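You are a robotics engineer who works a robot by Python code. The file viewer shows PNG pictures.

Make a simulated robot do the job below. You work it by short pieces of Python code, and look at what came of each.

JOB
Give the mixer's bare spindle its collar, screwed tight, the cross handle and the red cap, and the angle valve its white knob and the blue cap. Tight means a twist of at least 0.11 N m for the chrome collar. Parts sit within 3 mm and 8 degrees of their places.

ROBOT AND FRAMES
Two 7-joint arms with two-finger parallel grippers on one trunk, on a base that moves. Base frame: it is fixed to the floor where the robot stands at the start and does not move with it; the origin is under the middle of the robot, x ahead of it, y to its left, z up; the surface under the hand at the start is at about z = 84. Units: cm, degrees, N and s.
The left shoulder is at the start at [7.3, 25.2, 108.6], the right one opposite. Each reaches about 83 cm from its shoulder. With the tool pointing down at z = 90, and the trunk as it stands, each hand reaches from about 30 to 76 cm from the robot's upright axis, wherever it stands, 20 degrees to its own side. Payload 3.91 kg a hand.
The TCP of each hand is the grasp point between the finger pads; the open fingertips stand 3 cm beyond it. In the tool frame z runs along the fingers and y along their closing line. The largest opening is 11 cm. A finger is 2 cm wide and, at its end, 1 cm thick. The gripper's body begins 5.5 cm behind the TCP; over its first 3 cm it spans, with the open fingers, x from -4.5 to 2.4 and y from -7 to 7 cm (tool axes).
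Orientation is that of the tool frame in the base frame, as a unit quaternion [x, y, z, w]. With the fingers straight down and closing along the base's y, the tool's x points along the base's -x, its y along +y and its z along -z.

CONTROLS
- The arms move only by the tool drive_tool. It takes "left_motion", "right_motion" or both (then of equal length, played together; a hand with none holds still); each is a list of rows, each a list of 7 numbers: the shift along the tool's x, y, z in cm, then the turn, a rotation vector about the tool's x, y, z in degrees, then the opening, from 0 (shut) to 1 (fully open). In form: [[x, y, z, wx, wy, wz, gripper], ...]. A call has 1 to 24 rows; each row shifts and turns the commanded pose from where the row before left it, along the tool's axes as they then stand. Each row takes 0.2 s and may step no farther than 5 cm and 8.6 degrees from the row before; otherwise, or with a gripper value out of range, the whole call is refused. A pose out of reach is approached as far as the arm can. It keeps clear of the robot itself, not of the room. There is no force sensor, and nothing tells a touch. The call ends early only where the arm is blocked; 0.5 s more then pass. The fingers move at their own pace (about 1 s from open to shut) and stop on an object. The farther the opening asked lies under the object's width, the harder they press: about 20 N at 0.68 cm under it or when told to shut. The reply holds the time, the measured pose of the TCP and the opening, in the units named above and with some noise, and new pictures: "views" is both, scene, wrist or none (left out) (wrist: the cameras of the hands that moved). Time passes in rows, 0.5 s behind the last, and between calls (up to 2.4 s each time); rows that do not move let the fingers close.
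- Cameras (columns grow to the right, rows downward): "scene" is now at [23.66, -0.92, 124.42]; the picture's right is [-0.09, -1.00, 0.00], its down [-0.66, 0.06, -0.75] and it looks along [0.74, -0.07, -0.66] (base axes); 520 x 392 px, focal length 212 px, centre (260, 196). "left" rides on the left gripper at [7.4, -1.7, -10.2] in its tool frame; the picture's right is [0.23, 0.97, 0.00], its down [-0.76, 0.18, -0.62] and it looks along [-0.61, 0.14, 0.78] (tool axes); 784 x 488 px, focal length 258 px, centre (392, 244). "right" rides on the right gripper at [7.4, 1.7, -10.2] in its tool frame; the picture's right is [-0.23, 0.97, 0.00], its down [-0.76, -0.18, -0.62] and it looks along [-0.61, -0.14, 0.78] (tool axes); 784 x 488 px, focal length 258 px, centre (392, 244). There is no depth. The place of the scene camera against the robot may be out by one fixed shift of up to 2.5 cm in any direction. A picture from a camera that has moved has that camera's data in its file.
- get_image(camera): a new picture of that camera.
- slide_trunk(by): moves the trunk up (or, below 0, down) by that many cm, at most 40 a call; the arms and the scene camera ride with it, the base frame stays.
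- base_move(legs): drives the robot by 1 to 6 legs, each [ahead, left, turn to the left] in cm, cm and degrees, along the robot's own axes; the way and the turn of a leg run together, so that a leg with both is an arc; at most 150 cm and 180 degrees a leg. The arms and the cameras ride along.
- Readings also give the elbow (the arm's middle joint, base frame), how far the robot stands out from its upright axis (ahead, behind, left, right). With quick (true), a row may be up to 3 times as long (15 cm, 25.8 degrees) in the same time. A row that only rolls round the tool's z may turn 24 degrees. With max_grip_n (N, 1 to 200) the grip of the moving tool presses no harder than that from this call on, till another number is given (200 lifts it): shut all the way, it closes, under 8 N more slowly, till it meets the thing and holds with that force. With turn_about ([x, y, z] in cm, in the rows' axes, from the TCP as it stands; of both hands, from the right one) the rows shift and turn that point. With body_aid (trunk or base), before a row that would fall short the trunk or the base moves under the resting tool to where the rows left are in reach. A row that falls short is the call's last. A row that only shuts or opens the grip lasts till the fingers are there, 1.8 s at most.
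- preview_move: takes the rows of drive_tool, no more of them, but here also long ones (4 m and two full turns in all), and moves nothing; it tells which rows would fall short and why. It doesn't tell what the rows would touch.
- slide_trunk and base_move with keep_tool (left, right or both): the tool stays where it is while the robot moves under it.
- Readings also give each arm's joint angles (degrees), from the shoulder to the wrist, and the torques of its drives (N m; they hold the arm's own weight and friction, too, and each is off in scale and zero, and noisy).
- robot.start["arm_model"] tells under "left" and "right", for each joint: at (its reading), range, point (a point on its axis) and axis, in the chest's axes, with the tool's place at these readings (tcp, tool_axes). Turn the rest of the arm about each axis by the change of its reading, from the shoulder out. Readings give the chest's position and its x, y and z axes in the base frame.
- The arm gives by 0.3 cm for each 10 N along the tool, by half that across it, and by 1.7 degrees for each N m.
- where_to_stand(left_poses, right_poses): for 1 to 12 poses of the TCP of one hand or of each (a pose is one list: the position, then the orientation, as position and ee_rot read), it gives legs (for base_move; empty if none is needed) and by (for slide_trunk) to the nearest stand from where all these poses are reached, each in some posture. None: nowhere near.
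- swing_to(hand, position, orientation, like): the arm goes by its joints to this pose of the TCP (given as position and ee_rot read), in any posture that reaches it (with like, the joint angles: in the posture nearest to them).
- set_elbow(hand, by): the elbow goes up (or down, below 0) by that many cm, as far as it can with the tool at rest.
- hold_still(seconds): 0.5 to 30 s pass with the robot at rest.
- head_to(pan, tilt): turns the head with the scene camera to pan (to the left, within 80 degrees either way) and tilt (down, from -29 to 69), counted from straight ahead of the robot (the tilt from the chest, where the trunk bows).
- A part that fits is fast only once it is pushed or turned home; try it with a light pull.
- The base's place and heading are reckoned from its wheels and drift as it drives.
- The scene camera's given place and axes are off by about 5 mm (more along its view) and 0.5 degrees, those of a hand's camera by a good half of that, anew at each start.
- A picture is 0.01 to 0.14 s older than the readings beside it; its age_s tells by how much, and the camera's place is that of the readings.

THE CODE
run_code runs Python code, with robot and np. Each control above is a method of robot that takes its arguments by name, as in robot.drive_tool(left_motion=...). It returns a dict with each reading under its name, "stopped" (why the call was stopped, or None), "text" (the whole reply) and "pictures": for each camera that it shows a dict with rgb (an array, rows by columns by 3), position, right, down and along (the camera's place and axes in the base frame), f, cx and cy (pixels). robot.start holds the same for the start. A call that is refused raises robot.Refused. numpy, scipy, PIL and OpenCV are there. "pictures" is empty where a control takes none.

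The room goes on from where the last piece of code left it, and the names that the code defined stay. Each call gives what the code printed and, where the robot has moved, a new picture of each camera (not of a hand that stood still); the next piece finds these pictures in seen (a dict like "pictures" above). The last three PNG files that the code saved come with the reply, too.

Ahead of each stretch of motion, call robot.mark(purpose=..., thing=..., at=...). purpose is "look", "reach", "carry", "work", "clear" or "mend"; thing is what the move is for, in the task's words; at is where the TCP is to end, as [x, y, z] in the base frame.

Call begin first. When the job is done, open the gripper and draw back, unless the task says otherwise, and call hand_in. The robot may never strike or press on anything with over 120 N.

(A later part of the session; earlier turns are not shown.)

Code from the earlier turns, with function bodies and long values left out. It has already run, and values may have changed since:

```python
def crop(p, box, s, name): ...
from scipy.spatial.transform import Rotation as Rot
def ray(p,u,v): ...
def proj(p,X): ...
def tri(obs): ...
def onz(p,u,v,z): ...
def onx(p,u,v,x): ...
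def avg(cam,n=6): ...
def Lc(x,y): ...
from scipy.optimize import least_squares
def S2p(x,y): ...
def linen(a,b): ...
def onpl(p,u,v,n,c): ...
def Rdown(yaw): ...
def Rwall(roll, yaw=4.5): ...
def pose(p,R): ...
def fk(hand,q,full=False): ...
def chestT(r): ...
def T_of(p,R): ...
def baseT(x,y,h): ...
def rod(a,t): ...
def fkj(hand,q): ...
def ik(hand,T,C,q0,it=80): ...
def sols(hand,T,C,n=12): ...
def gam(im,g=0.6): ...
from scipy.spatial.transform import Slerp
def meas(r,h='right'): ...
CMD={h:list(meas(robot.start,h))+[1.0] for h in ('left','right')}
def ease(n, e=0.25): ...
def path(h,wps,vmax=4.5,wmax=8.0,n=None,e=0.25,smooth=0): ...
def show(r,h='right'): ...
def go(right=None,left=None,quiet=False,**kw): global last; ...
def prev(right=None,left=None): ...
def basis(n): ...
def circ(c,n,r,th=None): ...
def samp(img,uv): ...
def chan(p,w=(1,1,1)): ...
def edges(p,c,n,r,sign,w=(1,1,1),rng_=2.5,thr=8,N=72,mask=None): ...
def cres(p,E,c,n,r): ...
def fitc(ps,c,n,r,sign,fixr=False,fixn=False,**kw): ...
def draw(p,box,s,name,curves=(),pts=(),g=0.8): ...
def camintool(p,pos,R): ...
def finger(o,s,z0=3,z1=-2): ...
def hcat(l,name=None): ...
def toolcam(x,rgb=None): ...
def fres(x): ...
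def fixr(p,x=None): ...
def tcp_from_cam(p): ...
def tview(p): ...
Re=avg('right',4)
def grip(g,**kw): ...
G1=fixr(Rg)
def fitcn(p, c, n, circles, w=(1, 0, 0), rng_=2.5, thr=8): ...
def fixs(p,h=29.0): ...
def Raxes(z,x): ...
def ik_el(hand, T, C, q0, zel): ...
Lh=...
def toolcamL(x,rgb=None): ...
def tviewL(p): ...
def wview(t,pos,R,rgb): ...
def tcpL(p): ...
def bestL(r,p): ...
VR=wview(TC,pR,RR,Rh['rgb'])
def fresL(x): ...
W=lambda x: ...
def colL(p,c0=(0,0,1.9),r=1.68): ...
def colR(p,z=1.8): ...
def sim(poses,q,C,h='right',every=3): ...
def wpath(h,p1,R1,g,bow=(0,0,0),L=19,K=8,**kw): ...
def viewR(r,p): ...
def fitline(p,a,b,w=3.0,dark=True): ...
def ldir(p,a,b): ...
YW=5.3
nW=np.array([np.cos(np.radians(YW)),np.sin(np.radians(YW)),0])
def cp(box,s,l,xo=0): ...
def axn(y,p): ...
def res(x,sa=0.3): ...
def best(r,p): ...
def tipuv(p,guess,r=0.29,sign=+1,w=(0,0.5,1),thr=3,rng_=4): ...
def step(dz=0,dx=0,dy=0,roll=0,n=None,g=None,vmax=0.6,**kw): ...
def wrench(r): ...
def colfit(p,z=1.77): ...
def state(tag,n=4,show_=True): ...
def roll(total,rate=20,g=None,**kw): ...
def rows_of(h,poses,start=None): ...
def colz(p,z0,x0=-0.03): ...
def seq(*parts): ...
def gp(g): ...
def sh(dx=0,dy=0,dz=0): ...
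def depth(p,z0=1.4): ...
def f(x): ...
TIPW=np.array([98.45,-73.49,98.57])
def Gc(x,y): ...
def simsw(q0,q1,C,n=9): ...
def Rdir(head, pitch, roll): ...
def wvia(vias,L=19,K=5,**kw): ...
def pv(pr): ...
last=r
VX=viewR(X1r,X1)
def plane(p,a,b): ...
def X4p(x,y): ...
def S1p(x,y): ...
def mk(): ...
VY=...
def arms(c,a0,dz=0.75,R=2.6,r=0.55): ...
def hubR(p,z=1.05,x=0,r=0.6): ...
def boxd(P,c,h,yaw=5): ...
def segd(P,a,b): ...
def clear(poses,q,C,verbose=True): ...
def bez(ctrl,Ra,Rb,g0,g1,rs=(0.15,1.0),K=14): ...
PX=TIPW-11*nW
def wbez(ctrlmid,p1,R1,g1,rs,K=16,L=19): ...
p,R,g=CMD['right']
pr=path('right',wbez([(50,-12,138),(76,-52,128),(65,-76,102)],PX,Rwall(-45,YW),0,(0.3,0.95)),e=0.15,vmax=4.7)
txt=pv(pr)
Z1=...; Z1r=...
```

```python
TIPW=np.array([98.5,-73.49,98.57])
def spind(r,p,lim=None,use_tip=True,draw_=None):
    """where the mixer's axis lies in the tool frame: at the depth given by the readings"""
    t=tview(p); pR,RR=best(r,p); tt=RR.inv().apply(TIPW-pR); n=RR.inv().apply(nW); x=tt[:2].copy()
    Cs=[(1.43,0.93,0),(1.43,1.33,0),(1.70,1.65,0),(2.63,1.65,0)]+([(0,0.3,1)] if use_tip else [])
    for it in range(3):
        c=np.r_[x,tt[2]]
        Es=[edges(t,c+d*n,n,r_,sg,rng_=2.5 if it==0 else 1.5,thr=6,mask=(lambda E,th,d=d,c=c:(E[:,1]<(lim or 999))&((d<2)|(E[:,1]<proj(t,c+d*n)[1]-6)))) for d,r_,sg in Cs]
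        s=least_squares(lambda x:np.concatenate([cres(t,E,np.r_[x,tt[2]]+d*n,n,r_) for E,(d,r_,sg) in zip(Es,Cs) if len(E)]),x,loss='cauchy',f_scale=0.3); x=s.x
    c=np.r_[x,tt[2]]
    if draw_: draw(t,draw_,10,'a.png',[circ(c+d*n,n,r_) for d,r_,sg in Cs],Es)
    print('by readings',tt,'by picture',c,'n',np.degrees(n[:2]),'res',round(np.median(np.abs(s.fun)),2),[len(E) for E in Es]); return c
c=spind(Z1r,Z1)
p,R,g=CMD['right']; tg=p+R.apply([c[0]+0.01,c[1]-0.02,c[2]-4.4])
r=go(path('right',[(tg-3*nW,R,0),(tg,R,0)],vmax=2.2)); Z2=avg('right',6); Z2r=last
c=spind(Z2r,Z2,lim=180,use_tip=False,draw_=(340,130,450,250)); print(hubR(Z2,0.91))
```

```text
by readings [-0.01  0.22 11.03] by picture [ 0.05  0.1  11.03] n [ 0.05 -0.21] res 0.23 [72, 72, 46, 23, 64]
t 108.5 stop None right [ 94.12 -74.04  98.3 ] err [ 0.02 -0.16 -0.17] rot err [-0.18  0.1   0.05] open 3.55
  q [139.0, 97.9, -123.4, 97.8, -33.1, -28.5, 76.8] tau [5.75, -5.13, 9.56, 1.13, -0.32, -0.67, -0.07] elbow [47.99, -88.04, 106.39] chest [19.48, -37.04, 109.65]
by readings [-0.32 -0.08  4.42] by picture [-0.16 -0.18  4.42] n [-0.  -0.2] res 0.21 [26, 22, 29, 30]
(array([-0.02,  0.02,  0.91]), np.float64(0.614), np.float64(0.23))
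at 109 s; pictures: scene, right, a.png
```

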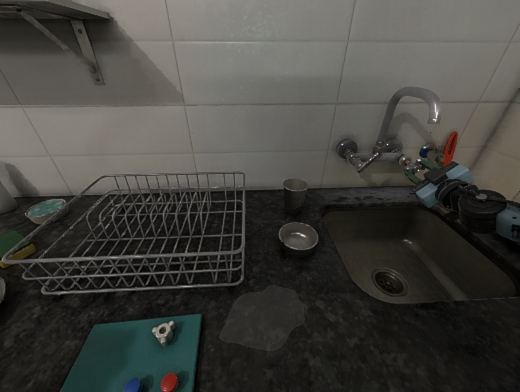

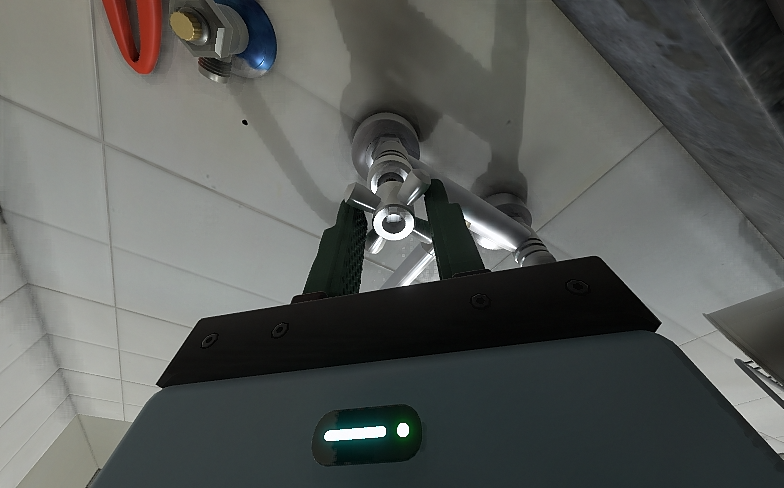

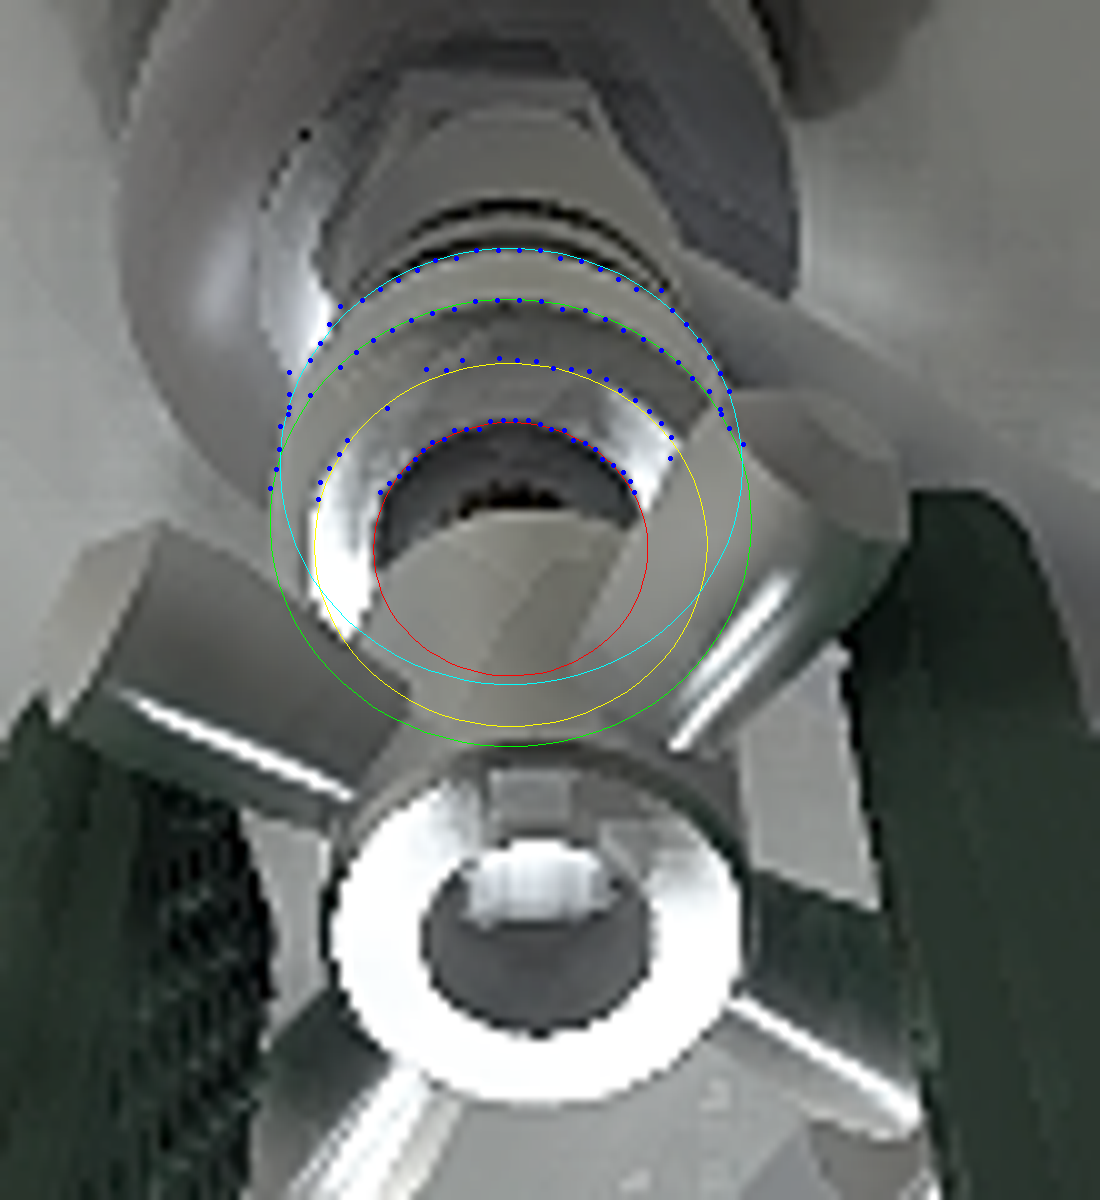

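```python
t=tview(Z2); E=edges(t,[0,0.02,3.55],[0,0,1],1.17,-0,rng_=2.5,thr=6,mask=lambda E,th:(E[:,1]<187)&(E[:,0]<403),N=120)
s=least_squares(lambda x:cres(t,E,np.r_[x,3.55],[0,0,1],1.17),[0,0],loss='cauchy',f_scale=0.3); print('hub base',s.x,len(E))
p,R,g=CMD['right']; tg=p+R.apply([-0.17,-0.19,0.65])
r=go(path('right',[(tg-0.35*nW,R,0),(tg,R,0)],vmax=0.5)); Z3=avg('right',6); Z3r=last
c=spind(Z3r,Z3,lim=181,use_tip=False,draw_=(340,130,450,250)); print(hubR(Z3,0.91))
```

```text
hub base [0.03 0.01] 24
t 109.4 stop None right [ 94.66 -73.92  98.56] err [-0.09 -0.09 -0.16] rot err [-0.15  0.03  0.08] open 3.55
  q [138.9, 96.6, -123.2, 96.4, -32.8, -28.2, 77.3] tau [5.44, -5.94, 9.44, 0.52, -0.36, -0.66, -0.03] elbow [48.53, -87.49, 106.69] chest [19.46, -37.05, 109.65]
by readings [-0.01  0.07  3.76] by picture [-0.01  0.02  3.76] n [-0.   -0.18] res 0.21 [24, 21, 27, 27]
(array([-0.03,  0.02,  0.91]), np.float64(0.611), np.float64(0.26))
at 109 s; pictures: scene, right, a.png
```

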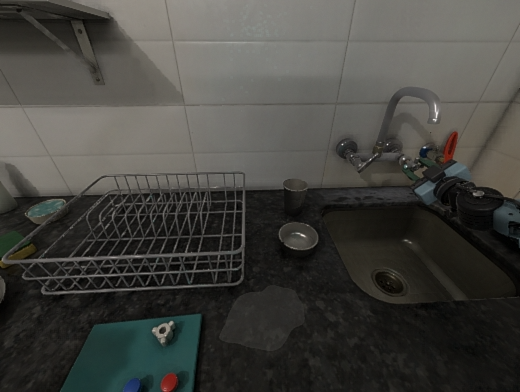

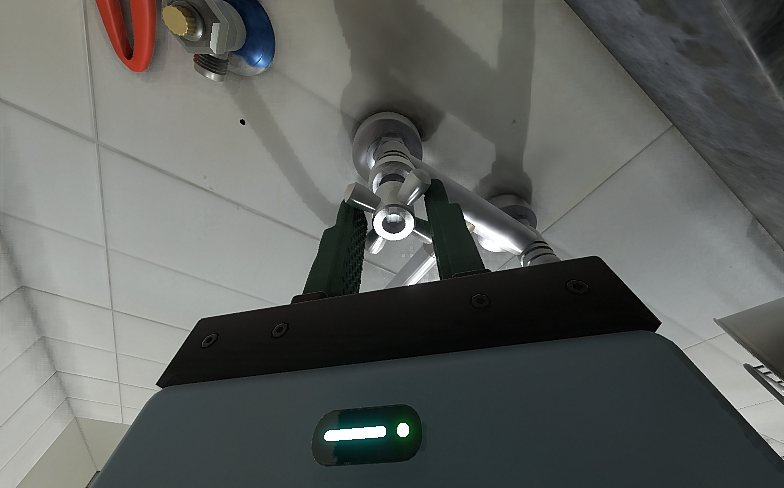

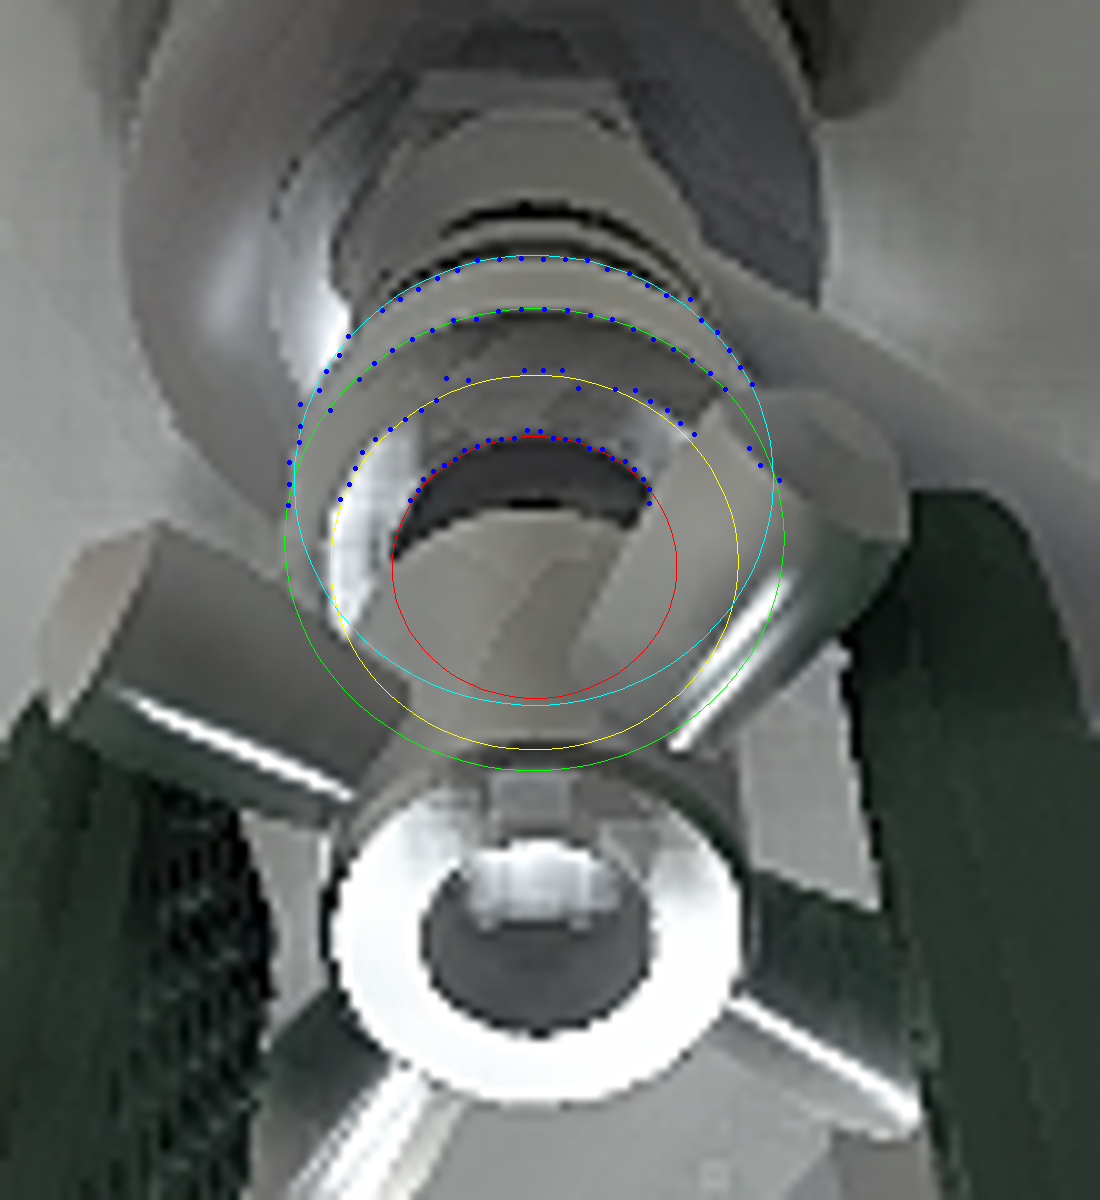

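```python
def zfit(p,z0,x=0.0,lim=181):
    """depth of the mixer tip in the tool frame from the collar's arcs, the axis taken at x"""
    t=tview(p); Cs=[(1.43,0.93),(1.70,1.65),(2.63,1.65)]; v=np.array([0.02,z0])
    for it in range(3):
        Es=[edges(t,[x,v[0],v[1]+d],[0,0,1],r_,0,rng_=2 if it==0 else 1.2,thr=6,mask=lambda E,th,d=d,r_=r_:(E[:,1]<lim)&(E[:,1]<proj(t,[x,v[0],v[1]+d])[1]-0.5*r_*14)) for d,r_ in Cs]
        s=least_squares(lambda v:np.concatenate([cres(t,E,np.array([x,v[0],v[1]+d]),[0,0,1],r_) for E,(d,r_) in zip(Es,Cs) if len(E)]),v,loss='cauchy',f_scale=0.3); v=s.x
    return v,round(np.median(np.abs(s.fun)),2),[len(E) for E in Es]
def rep(tag,T=None,zh=0.91):
    T=TIPW if T is None else T
    p=avg('right',6); pR,RR=best(last,p); a=(T-pR)@nW
    print(tag,'tip at z: readings',round(a,2),'cmd',round((T-CMD['right'][0])@nW,2)); return p,a
robot.mark(purpose='work',thing='push the cross handle onto the spindle',at=[96.2,-73.7,98.6])
print(zfit(Z3,3.76))
r=step(dz=0.7,vmax=0.3,max_grip_n=20); Z4,a=rep('in 0.7'); Z4r=last; print(zfit(Z4,a),hubR(Z4,0.91))
hcat([draw(tview(q),(345,140,445,250),7,None) for q in (Z3,Z4)],'a.png')
```

```text
(array([0.02, 3.73]), np.float64(0.2), [24, 21, 23])
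t 110.2 stop None right [ 95.41 -73.85  98.63] err [-0.03 -0.08 -0.09] rot err [-0.48 -0.02  0.06] open 3.52
  q [138.8, 95.4, -123.3, 94.8, -33.0, -27.7, 78.3] tau [6.6, -5.74, 10.68, -0.54, -0.52, -1.13, 0.01] elbow [49.7, -87.36, 106.7] chest [19.48, -37.05, 109.65]
in 0.7 tip at z: readings 3.04 cmd 3.07
(array([0.06, 3.09]), np.float64(0.16), [15, 24, 21]) (array([-0.03,  0.02,  0.91]), np.float64(0.613), np.float64(0.24))
at 110 s; pictures: scene, right, a.png
```

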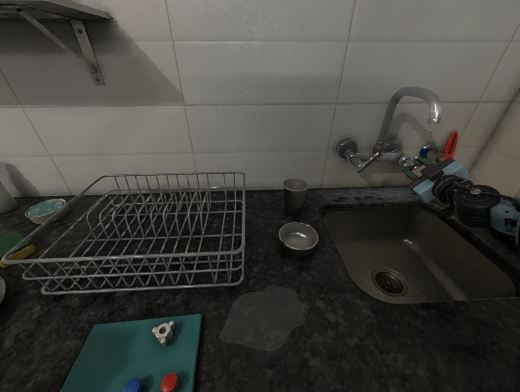

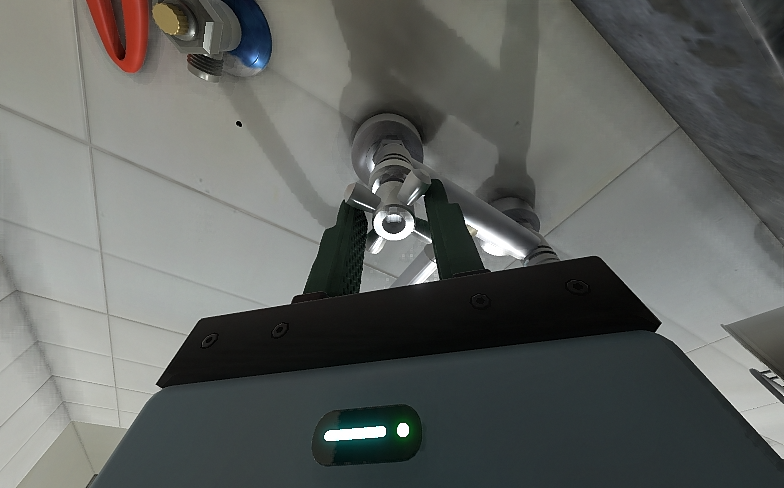

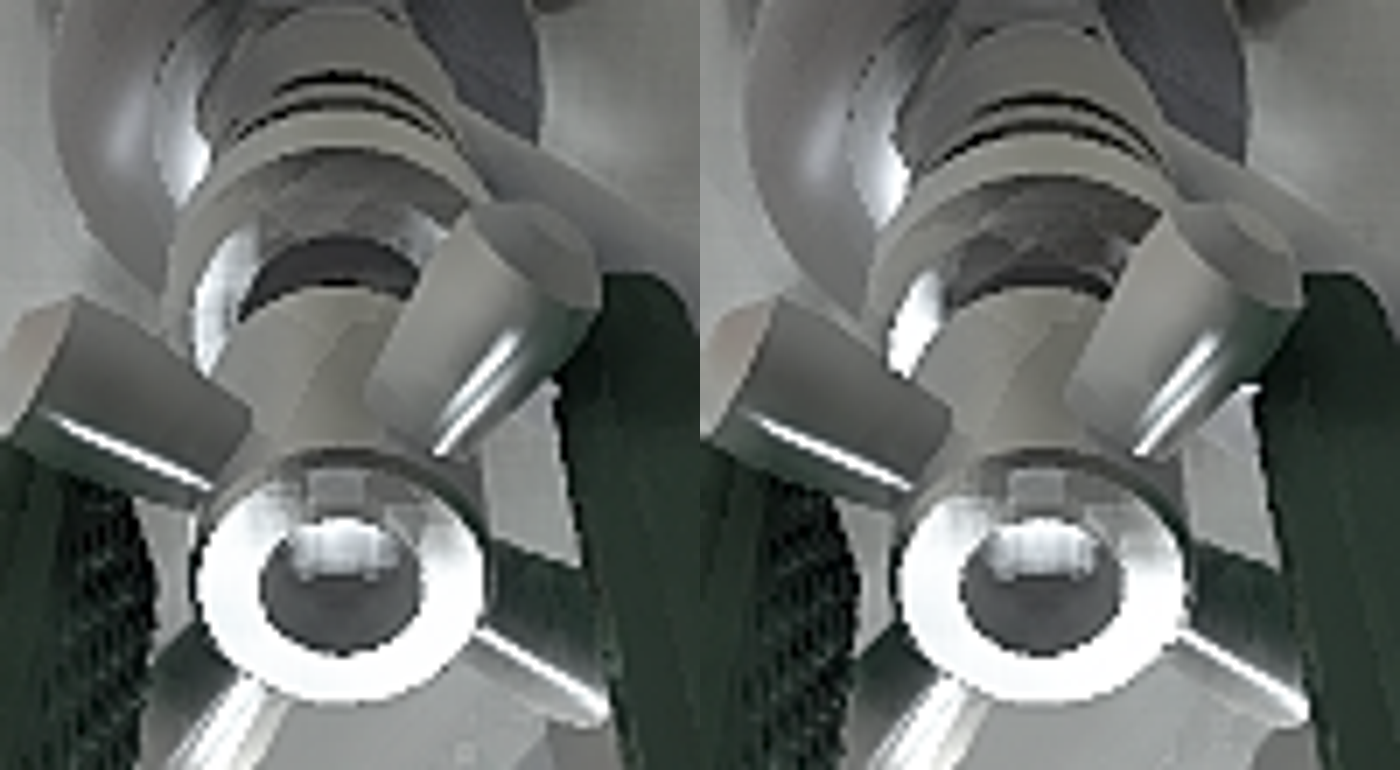

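```python
r=step(dz=0.85,vmax=0.3); Z5,a=rep('in 1.55'); Z5r=last; print(zfit(Z5,a),hubR(Z5,0.91))
r=step(dz=0.45,vmax=0.25); Z6,a=rep('in 2.0'); Z6r=last; print(zfit(Z6,a),hubR(Z6,0.8))
hcat([draw(tview(q),(345,140,445,255),7,None) for q in (Z5,Z6)],'a.png')
```

```text
t 111.3 stop None right [ 96.17 -73.72  98.68] err [-0.12 -0.03 -0.04] rot err [-0.22 -0.01  0.15] open 3.52
  q [138.5, 94.0, -123.6, 93.3, -33.9, -27.8, 80.1] tau [6.9, -6.72, 10.27, -0.47, -0.52, -1.03, -0.02] elbow [50.14, -87.13, 107.21] chest [19.47, -36.97, 109.65]
in 1.55 tip at z: readings 2.37 cmd 2.22
(array([0.03, 2.48]), np.float64(0.11), [0, 19, 23]) (array([-0.04,  0.02,  0.91]), np.float64(0.609), np.float64(0.3))
t 111.8 stop None right [ 96.22 -73.72  98.57] err [-0.52 -0.07 -0.15] rot err [-0.25  0.07  0.13] open 3.52
  q [138.4, 93.6, -123.7, 92.8, -34.0, -27.7, 80.5] tau [8.43, -9.07, 12.12, -1.07, -0.47, -1.12, -0.05] elbow [50.2, -87.38, 106.96] chest [19.41, -37.11, 109.77]
in 2.0 tip at z: readings 2.27 cmd 1.77
(array([0.01, 2.3 ]), np.float64(0.11), [0, 17, 24]) (array([0.05, 0.04, 0.8 ]), np.float64(0.606), np.float64(0.2))
at 112 s; pictures: scene, right, a.png
```

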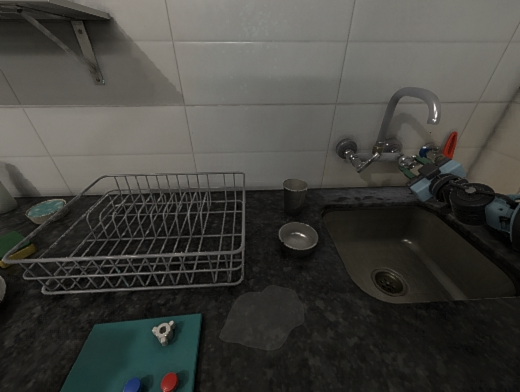

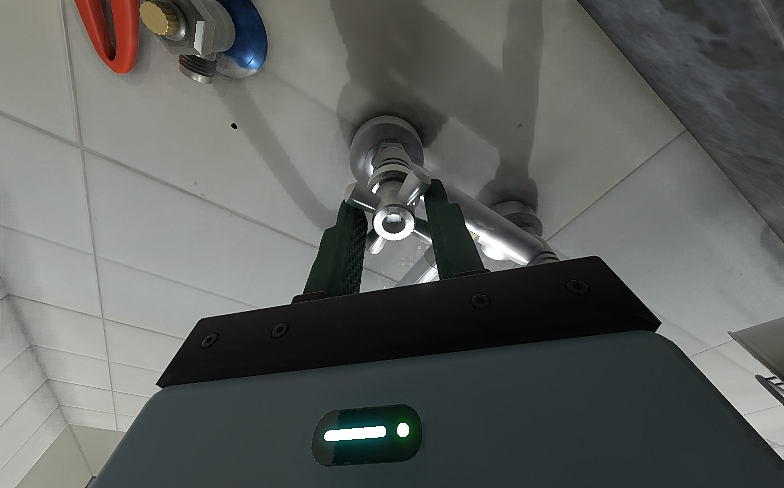

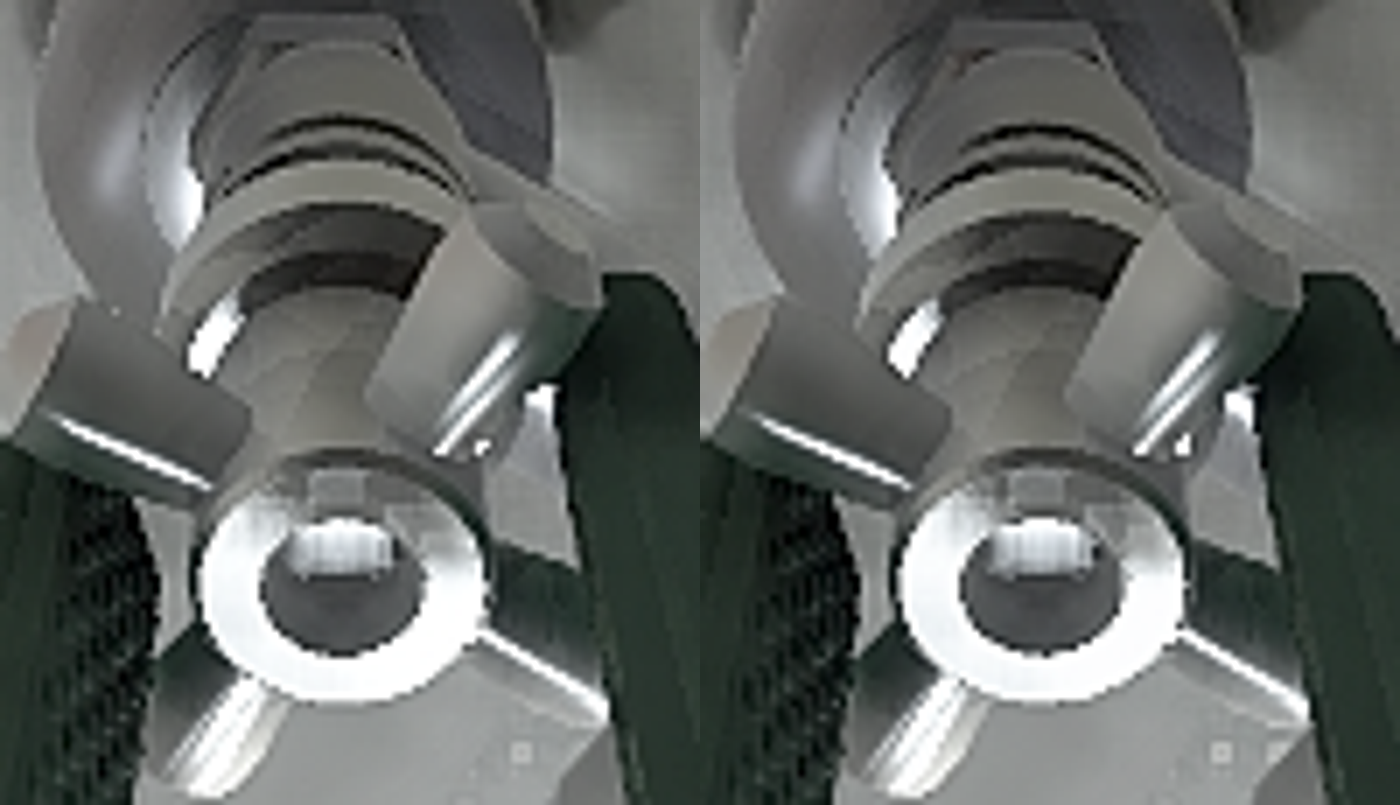

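```python
r=step(dz=0.35,vmax=0.25); Z7,a=rep('in 2.35'); Z7r=last; z7=zfit(Z7,a); print(z7,hubR(Z7,0.91))
# light pull: command 0.2 cm short of the seated place
back=(z7[0][1]+0.2)-(TIPW-CMD['right'][0])@nW; print('back by',back)
r=step(dz=-back,vmax=0.4); Z8,a=rep('pull'); Z8r=last; print(zfit(Z8,a),hubR(Z8,0.91))
hcat([draw(tview(q),(345,140,445,255),7,None) for q in (Z7,Z8)],'a.png')
```

```text
t 112.4 stop None right [ 96.23 -73.72  98.57] err [-0.86 -0.11 -0.15] rot err [-0.36  0.11  0.09] open 3.49
  q [138.2, 93.4, -123.7, 92.5, -34.2, -27.6, 80.9] tau [9.16, -10.35, 12.62, -2.75, -0.38, -1.3, -0.06] elbow [50.18, -87.26, 107.03] chest [19.25, -37.05, 109.73]
in 2.35 tip at z: readings 2.28 cmd 1.42
(array([0.01, 2.29]), np.float64(0.2), [0, 17, 25]) (array([-0.03,  0.02,  0.91]), np.float64(0.613), np.float64(0.22))
back by 1.0671837563952637
t 113.4 stop None right [ 96.24 -73.72  98.57] err [ 0.22 -0.01 -0.15] rot err [-0.36  0.11  0.09] open 3.49
  q [138.0, 94.0, -123.0, 93.3, -33.6, -27.7, 79.9] tau [7.17, -6.11, 11.14, 1.31, -0.53, -0.96, -0.05] elbow [49.93, -87.51, 107.29] chest [19.61, -37.1, 109.7]
pull tip at z: readings 2.25 cmd 2.49
(array([0.01, 2.28]), np.float64(0.17), [0, 17, 24]) (array([-0.04,  0.02,  0.91]), np.float64(0.622), np.float64(0.21))
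at 113 s; pictures: scene, a.png
```

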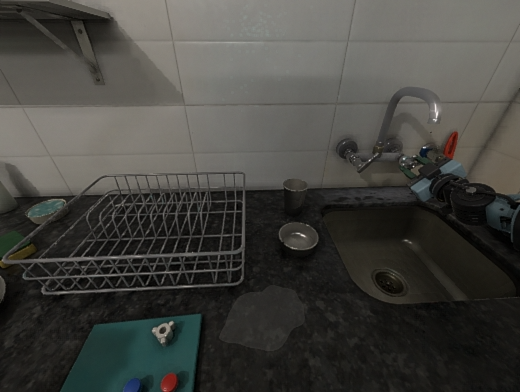

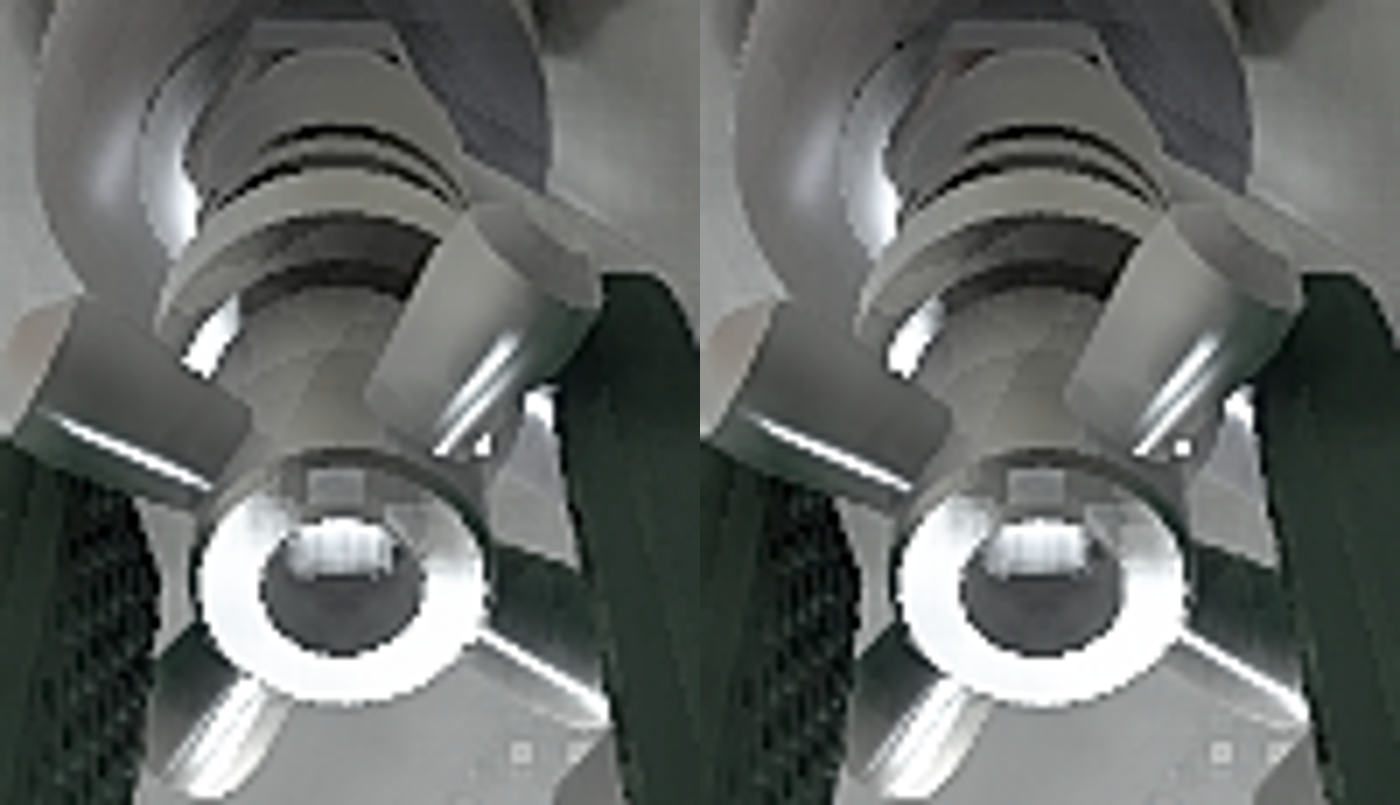

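```python
HUBW=TIPW-1.37*nW
red0=np.array([48.15,-18.06,87.05])
p,R,g=CMD['right']; pN=p+R.apply([0,0,0.18])
pr=seq(lambda:[(pN,R,0.0)],lambda:gp(0.46),lambda:path('right',[(pN-7.5*nW,R,0.46)],vmax=3))
robot.mark(purpose='clear',thing='cross handle',at=[float(x) for x in pN-7.5*nW])
r=go(pr); H1=avg('right',6); H1r=last; VH=viewR(H1r,H1)
ch=fitc([VH],HUBW,nW,0.6,0,fixn=True,rng_=3); print('hub hole',ch[:3],HUBW)
draw(VH,(330,100,460,220),9,'a.png',[circ(HUBW,nW,0.6),circ(HUBW,nW,1.1)])
pr=path('right',wbez([(66,-76,103),(76,-50,126),(50,-20,132)],red0+[0,0,6.5],Rdown(55),0.34,(0.05,0.7)),e=0.15,vmax=4.7); print(len(pr))
clear(pr,np.array(last['right_joint angles']),chestT(last)); txt=pv(pr+[(red0+[0,0,2.3],Rdown(55),0.3)]); print(txt)
```

```text
t 115.1 stop None right [ 88.67 -74.49  98.74] err [-0.06 -0.1   0.02] rot err [-0.05 -0.02 -0.03] open 5.07
  q [134.0, 107.2, -117.0, 109.4, -30.5, -29.9, 69.9] tau [3.19, -3.74, 9.43, 1.54, -0.39, -0.45, -0.03] elbow [42.76, -90.21, 105.81] chest [19.57, -37.07, 109.7]
hub hole (array([ 97.14, -73.67,  98.51]), np.float64(0.6142083553536668), np.float64(0.2)) [ 97.14 -73.62  98.57]
20
2 [117. 106. -96. 117.  10. -35.  39.] 0.0 el [ 44. -90. 109.] tcp [ 87. -71.  99.]
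5 [113.  94. -77. 125.  50. -65.  15.] 0.01 el [ 50. -87. 109.] tcp [ 83. -61. 100.]
8 [120.  73. -70. 126.  72. -97.  24.] 0.0 el [ 59. -79. 110.] tcp [ 75. -49. 102.]
11 [ 125.   51.  -68.  122.   92. -110.   44.] 0.0 el [ 65. -68. 111.] tcp [ 66. -39. 104.]
14 [ 126.   29.  -70.  114.  104. -109.   62.] 0.0 el [ 66. -56. 112.] tcp [ 56. -29. 104.]
17 [ 122.   11.  -78.  107.   95. -102.   70.] 0.0 el [ 64. -45. 110.] tcp [ 49. -19.  98.]
19 [119.   9. -81. 107.  91. -98.  71.] 0.0 el [ 64. -44. 108.] tcp [ 48. -18.  94.]
{'rack': (7.0, 13, 0), 'counter': (4.2, 19, 0), 'cup': (12.3, 7, 0), 'lever': (7.4, 4, 0), 'spout': (4.7, 4, 4)}
every row is in reach
at 115 s; pictures: scene, right, a.png
```

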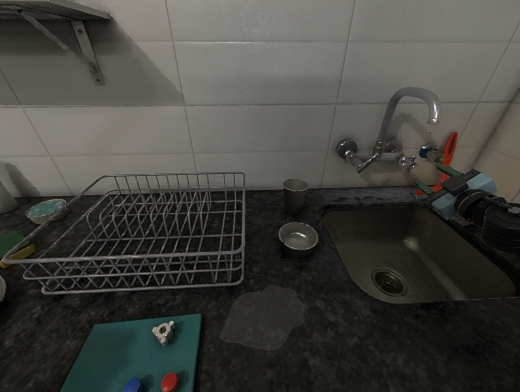

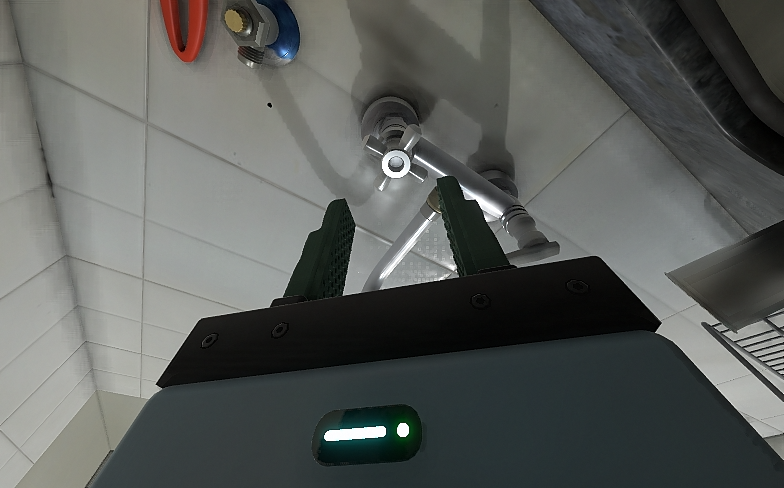

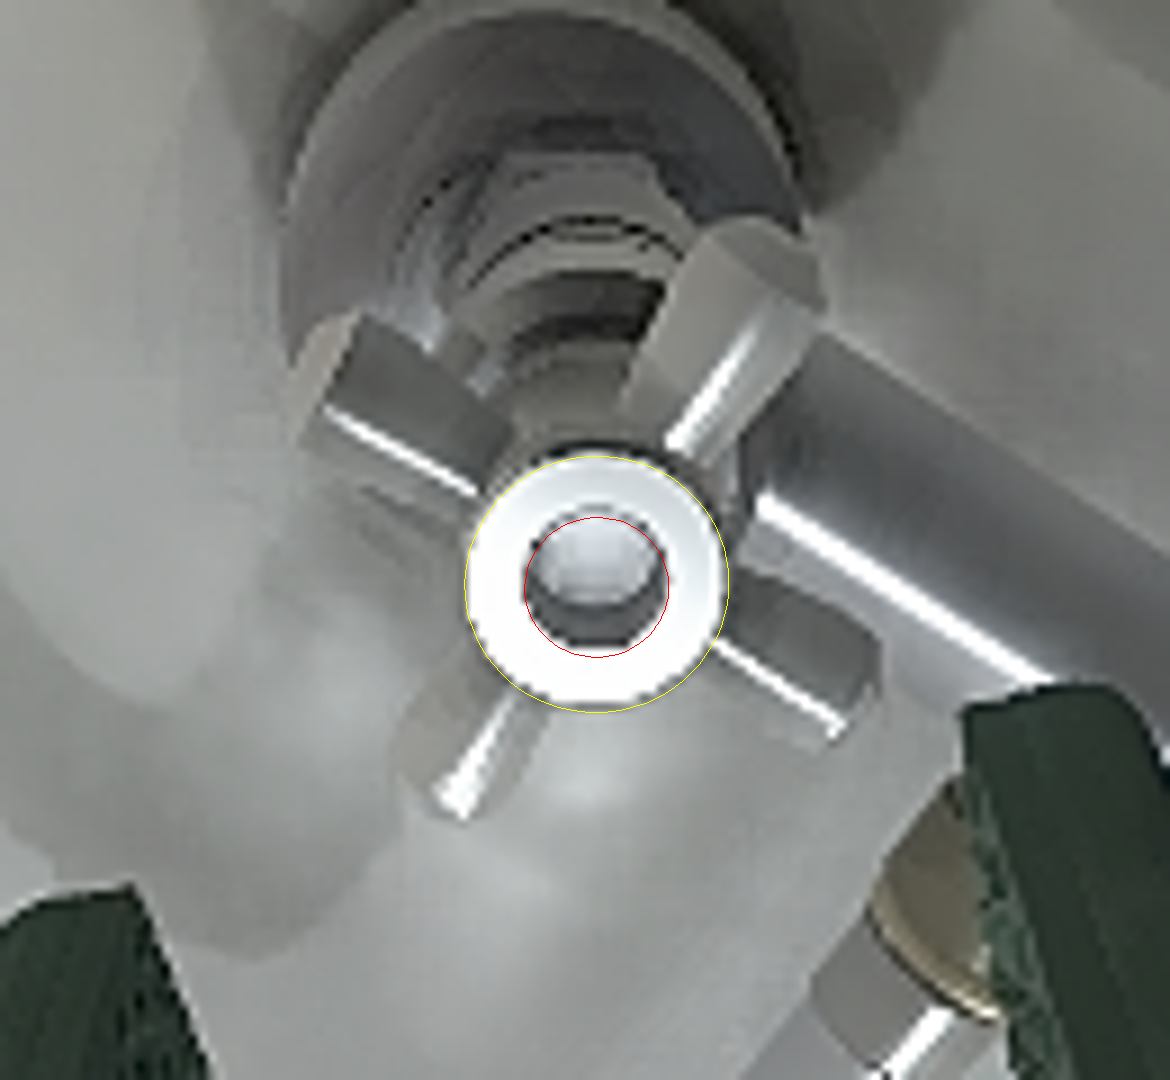

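```python
robot.mark(purpose='reach',thing='red cap',at=[48.15,-18.06,89.3])
r=go(pr); K1=avg('right',6); K1r=last; VK=viewR(K1r,K1)
draw(VK,(330,130,470,250),9,'a.png',[circ(red0,[0,0,1],1.05)])
XL3=avg('left',6); hcat([draw(VR,(480,5,545,60),10,None),draw(Lh,(465,5,545,90),8,None)],'b.png')
```

```text
t 119.5 stop None right [ 48.26 -17.79  93.62] err [0.11 0.27 0.07] rot err [ 0.   -0.26  0.08] open 3.71
  q [128.2, 9.7, -91.1, 106.1, 97.1, -88.1, 70.2] tau [14.67, 1.35, 8.56, -0.25, 0.03, -0.03, -0.06] elbow [63.4, -44.78, 113.34] chest [19.4, -37.0, 109.88]
at 120 s; pictures: scene, right, a.png, b.png
```

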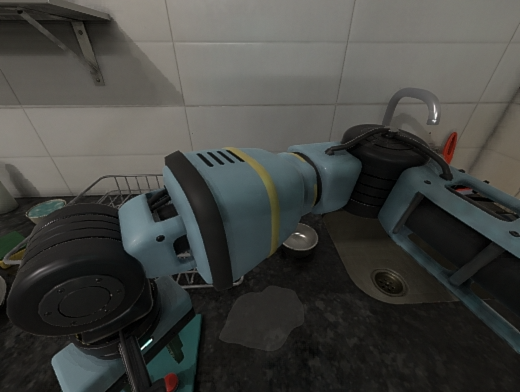

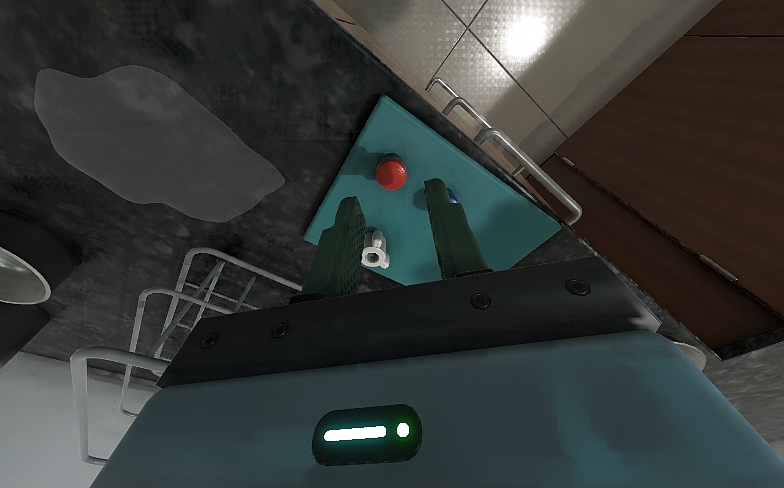

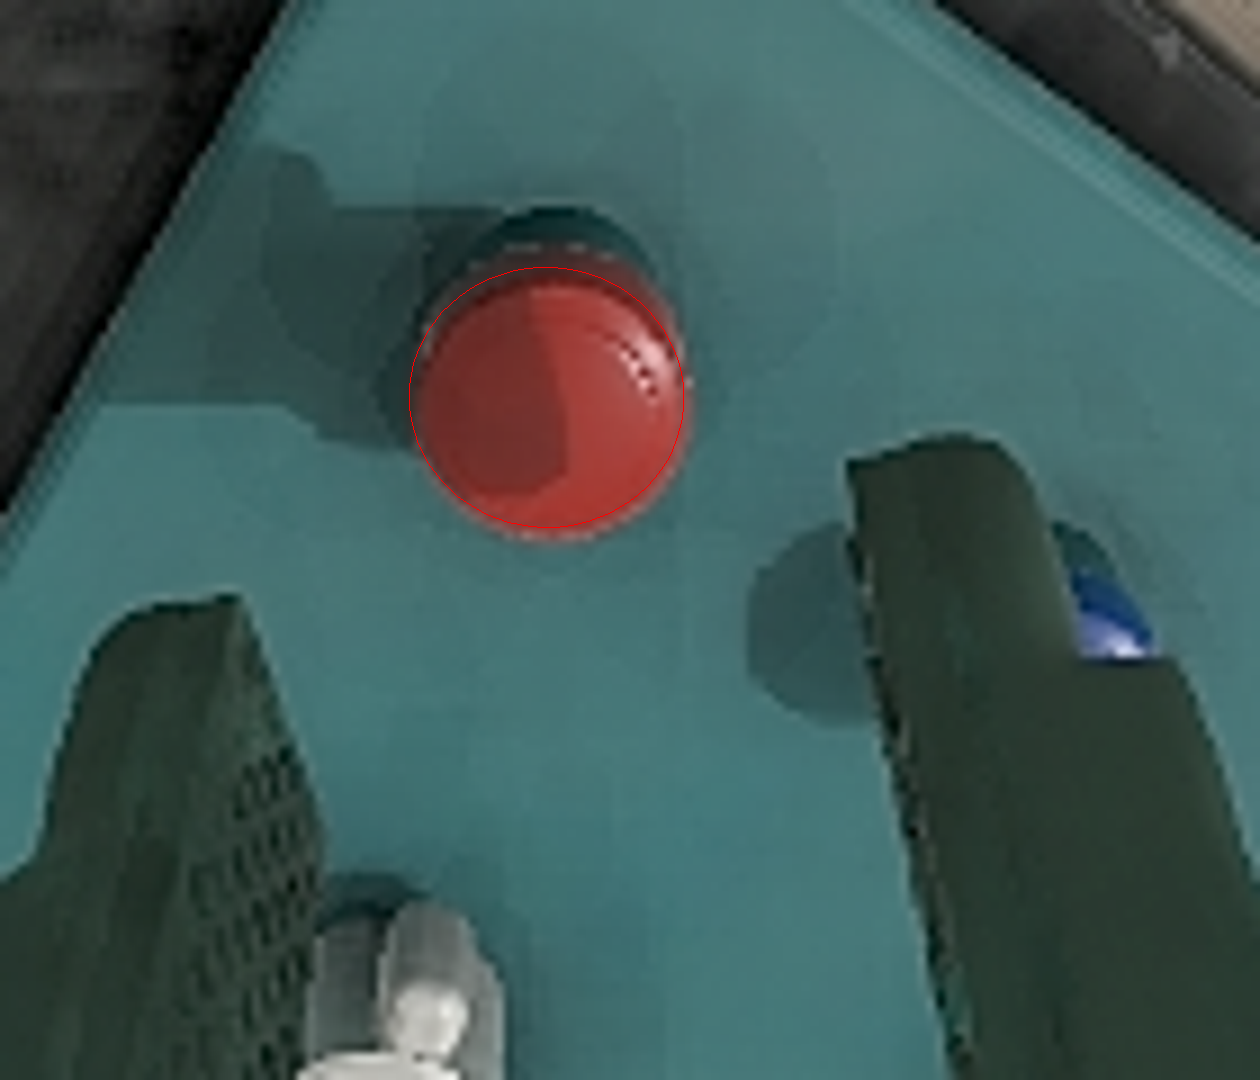

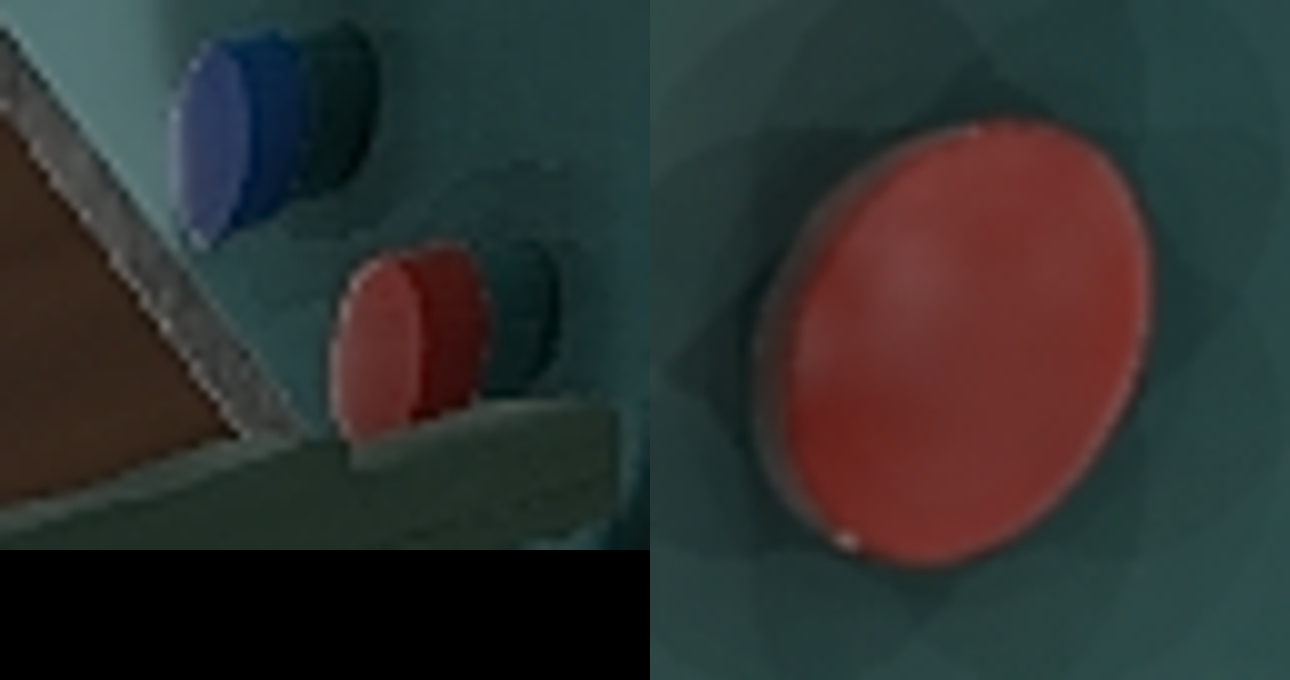

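```python
def capfit(t,c,r=1.06,th=0.8,w=(1,-1,0),free=('x','y'),n=(0,0,-1),rng_=3,verbose=False):
    """c: centre of the head's top rim; n: from top toward the stem. Fits the head's silhouette and its top rim."""
    n=np.array(n,float); par=dict(x=c[0],y=c[1],z=c[2],r=r,th=th)
    for it in range(4):
        c=np.array([par['x'],par['y'],par['z']]); u0=proj(t,c); u1=proj(t,c+par['th']*n); d=(u1-u0)/np.linalg.norm(u1-u0)
        E1=edges(t,c,n,par['r'],-1,w=w,rng_=rng_ if it<2 else 1.5,thr=5,mask=lambda E,a:(E-u0)@d<0)
        E2=edges(t,c+par['th']*n,n,par['r'],-1,w=w,rng_=rng_ if it<2 else 1.5,thr=5,mask=lambda E,a:(E-u1)@d>0)
        def f(v):
            q=dict(par); q.update(zip(free,v)); c=np.array([q['x'],q['y'],q['z']])
            return np.r_[cres(t,E1,c,n,q['r']),cres(t,E2,c+q['th']*n,n,q['r'])]
        s=least_squares(f,[par[k] for k in free],loss='cauchy',f_scale=0.3); par.update(zip(free,s.x))
    return {k:round(float(v),3) for k,v in par.items()},round(float(np.median(np.abs(s.fun))),2),[E1,E2]
a=capfit(VK,red0,free=('x','y','r','th')); print('VK',a[:2])
b=capfit(VR,onz(VR,480+378/10,5+350/10,87.0),free=('x','y','r','th')); print('side red',b[:2])
b2=capfit(VR,onz(VR,480+208/10,5+143/10,87.0),w=(0,-1,1),free=('x','y','r','th')); print('side blue',b2[:2])
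b3=capfit(G1,onz(*Gc(682,322),87.0),free=('x','y','r','th')); print('G1 red',b3[:2])
b4=capfit(fixr(Re),onz(fixr(Re),204,243,87.05),free=('x','y','r','th')); print('Re red',b4[:2])
# height of the top from the two close views of the blue cap
print(fitc([VX,VY],[47.37,-13.27,87.05],[0,0,1],1.06,-1,w=(0,-1,1),rng_=2)[:3])
def capc(a,n=(0,0,-1)): c=np.array([a['x'],a['y'],a['z']]); n=np.array(n); return [circ(c,n,a['r']),circ(c+a['th']*n,n,a['r']),circ(c+1.8*n,n,0.9)]
hcat([draw(VK,(365,145,415,200),13,None,capc(a[0]),a[2]),draw(fixr(Re),(175,205,240,265),11,None,capc(b4[0]),b4[2])],'a.png')
```

```text
VK ({'x': 48.206, 'y': -17.953, 'z': 87.05, 'r': 1.035, 'th': 0.79}, 0.18)
side red ({'x': 49.338, 'y': -17.671, 'z': 87.0, 'r': 0.883, 'th': 1.025}, 0.2)
side blue ({'x': 49.017, 'y': -12.888, 'z': 87.0, 'r': 1.06, 'th': 0.8}, 0.09)
G1 red ({'x': 49.159, 'y': -18.246, 'z': 87.0, 'r': 1.038, 'th': 0.753}, 0.12)
Re red ({'x': 49.447, 'y': -18.385, 'z': 87.05, 'r': 1.024, 'th': 0.757}, 0.12)
(array([ 47.36, -13.09,  85.31]), np.float64(1.1355101927938935), np.float64(0.25))
at 120 s; pictures: a.png
```

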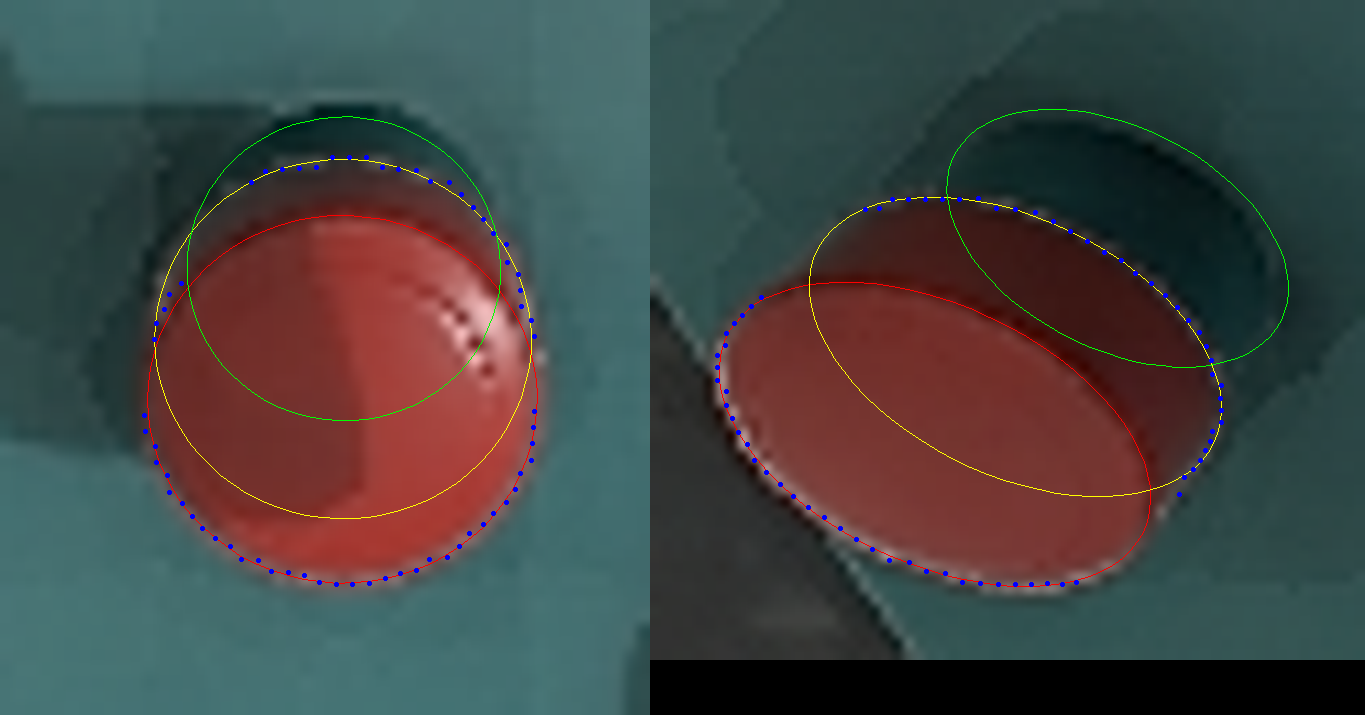

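```python
pB,RB=best(K1r,K1); err=pB-CMD['right'][0]; print('tracking',err)
redW=np.array([48.22,-17.94,87.0])
tg=redW+[0,0,2.27]-0.7*err
r=go(path('right',[(tg+[0,0,2],Rdown(55),0.32),(tg,Rdown(55),0.3)],vmax=1.8))
K2=avg('right',6); K2r=last; pB,RB=best(last,K2); zt=pB[2]-87.0; print(pB,zt)
def capR(p,z,w=(1,-1,0),free=('x','y','r'),x=0,th=0.78):
    return capfit(tview(p),[x,0.02,z],r=1.04,th=th,w=w,free=free,n=(0,0,1))
a=capR(K2,zt); print(a[:2])
XL4=avg('left',6)
hcat([draw(tview(K2),(345,165,445,245),8,None,capc(a[0],(0,0,1))+finger(3.6,1)+finger(3.6,-1)),draw(XL4,(325,160,385,225),10,None)],'a.png')
```

```text
tracking [0.07 0.28 0.05]
t 120.6 stop None right [ 48.18 -17.97  89.29] err [0.01 0.17 0.06] rot err [-0.05 -0.15  0.08] open 3.36
  q [124.1, 10.1, -94.4, 107.2, 92.1, -85.3, 71.0] tau [14.86, 0.8, 8.61, 0.39, 0.08, -0.06, 0.0] elbow [63.57, -44.58, 110.43] chest [19.4, -37.02, 109.88]
[ 48.15 -18.05  89.33] 2.3317503878815273
({'x': -0.144, 'y': 0.086, 'z': 2.332, 'r': 1.038, 'th': 0.78}, 0.13)
at 121 s; pictures: scene, right, a.png
```

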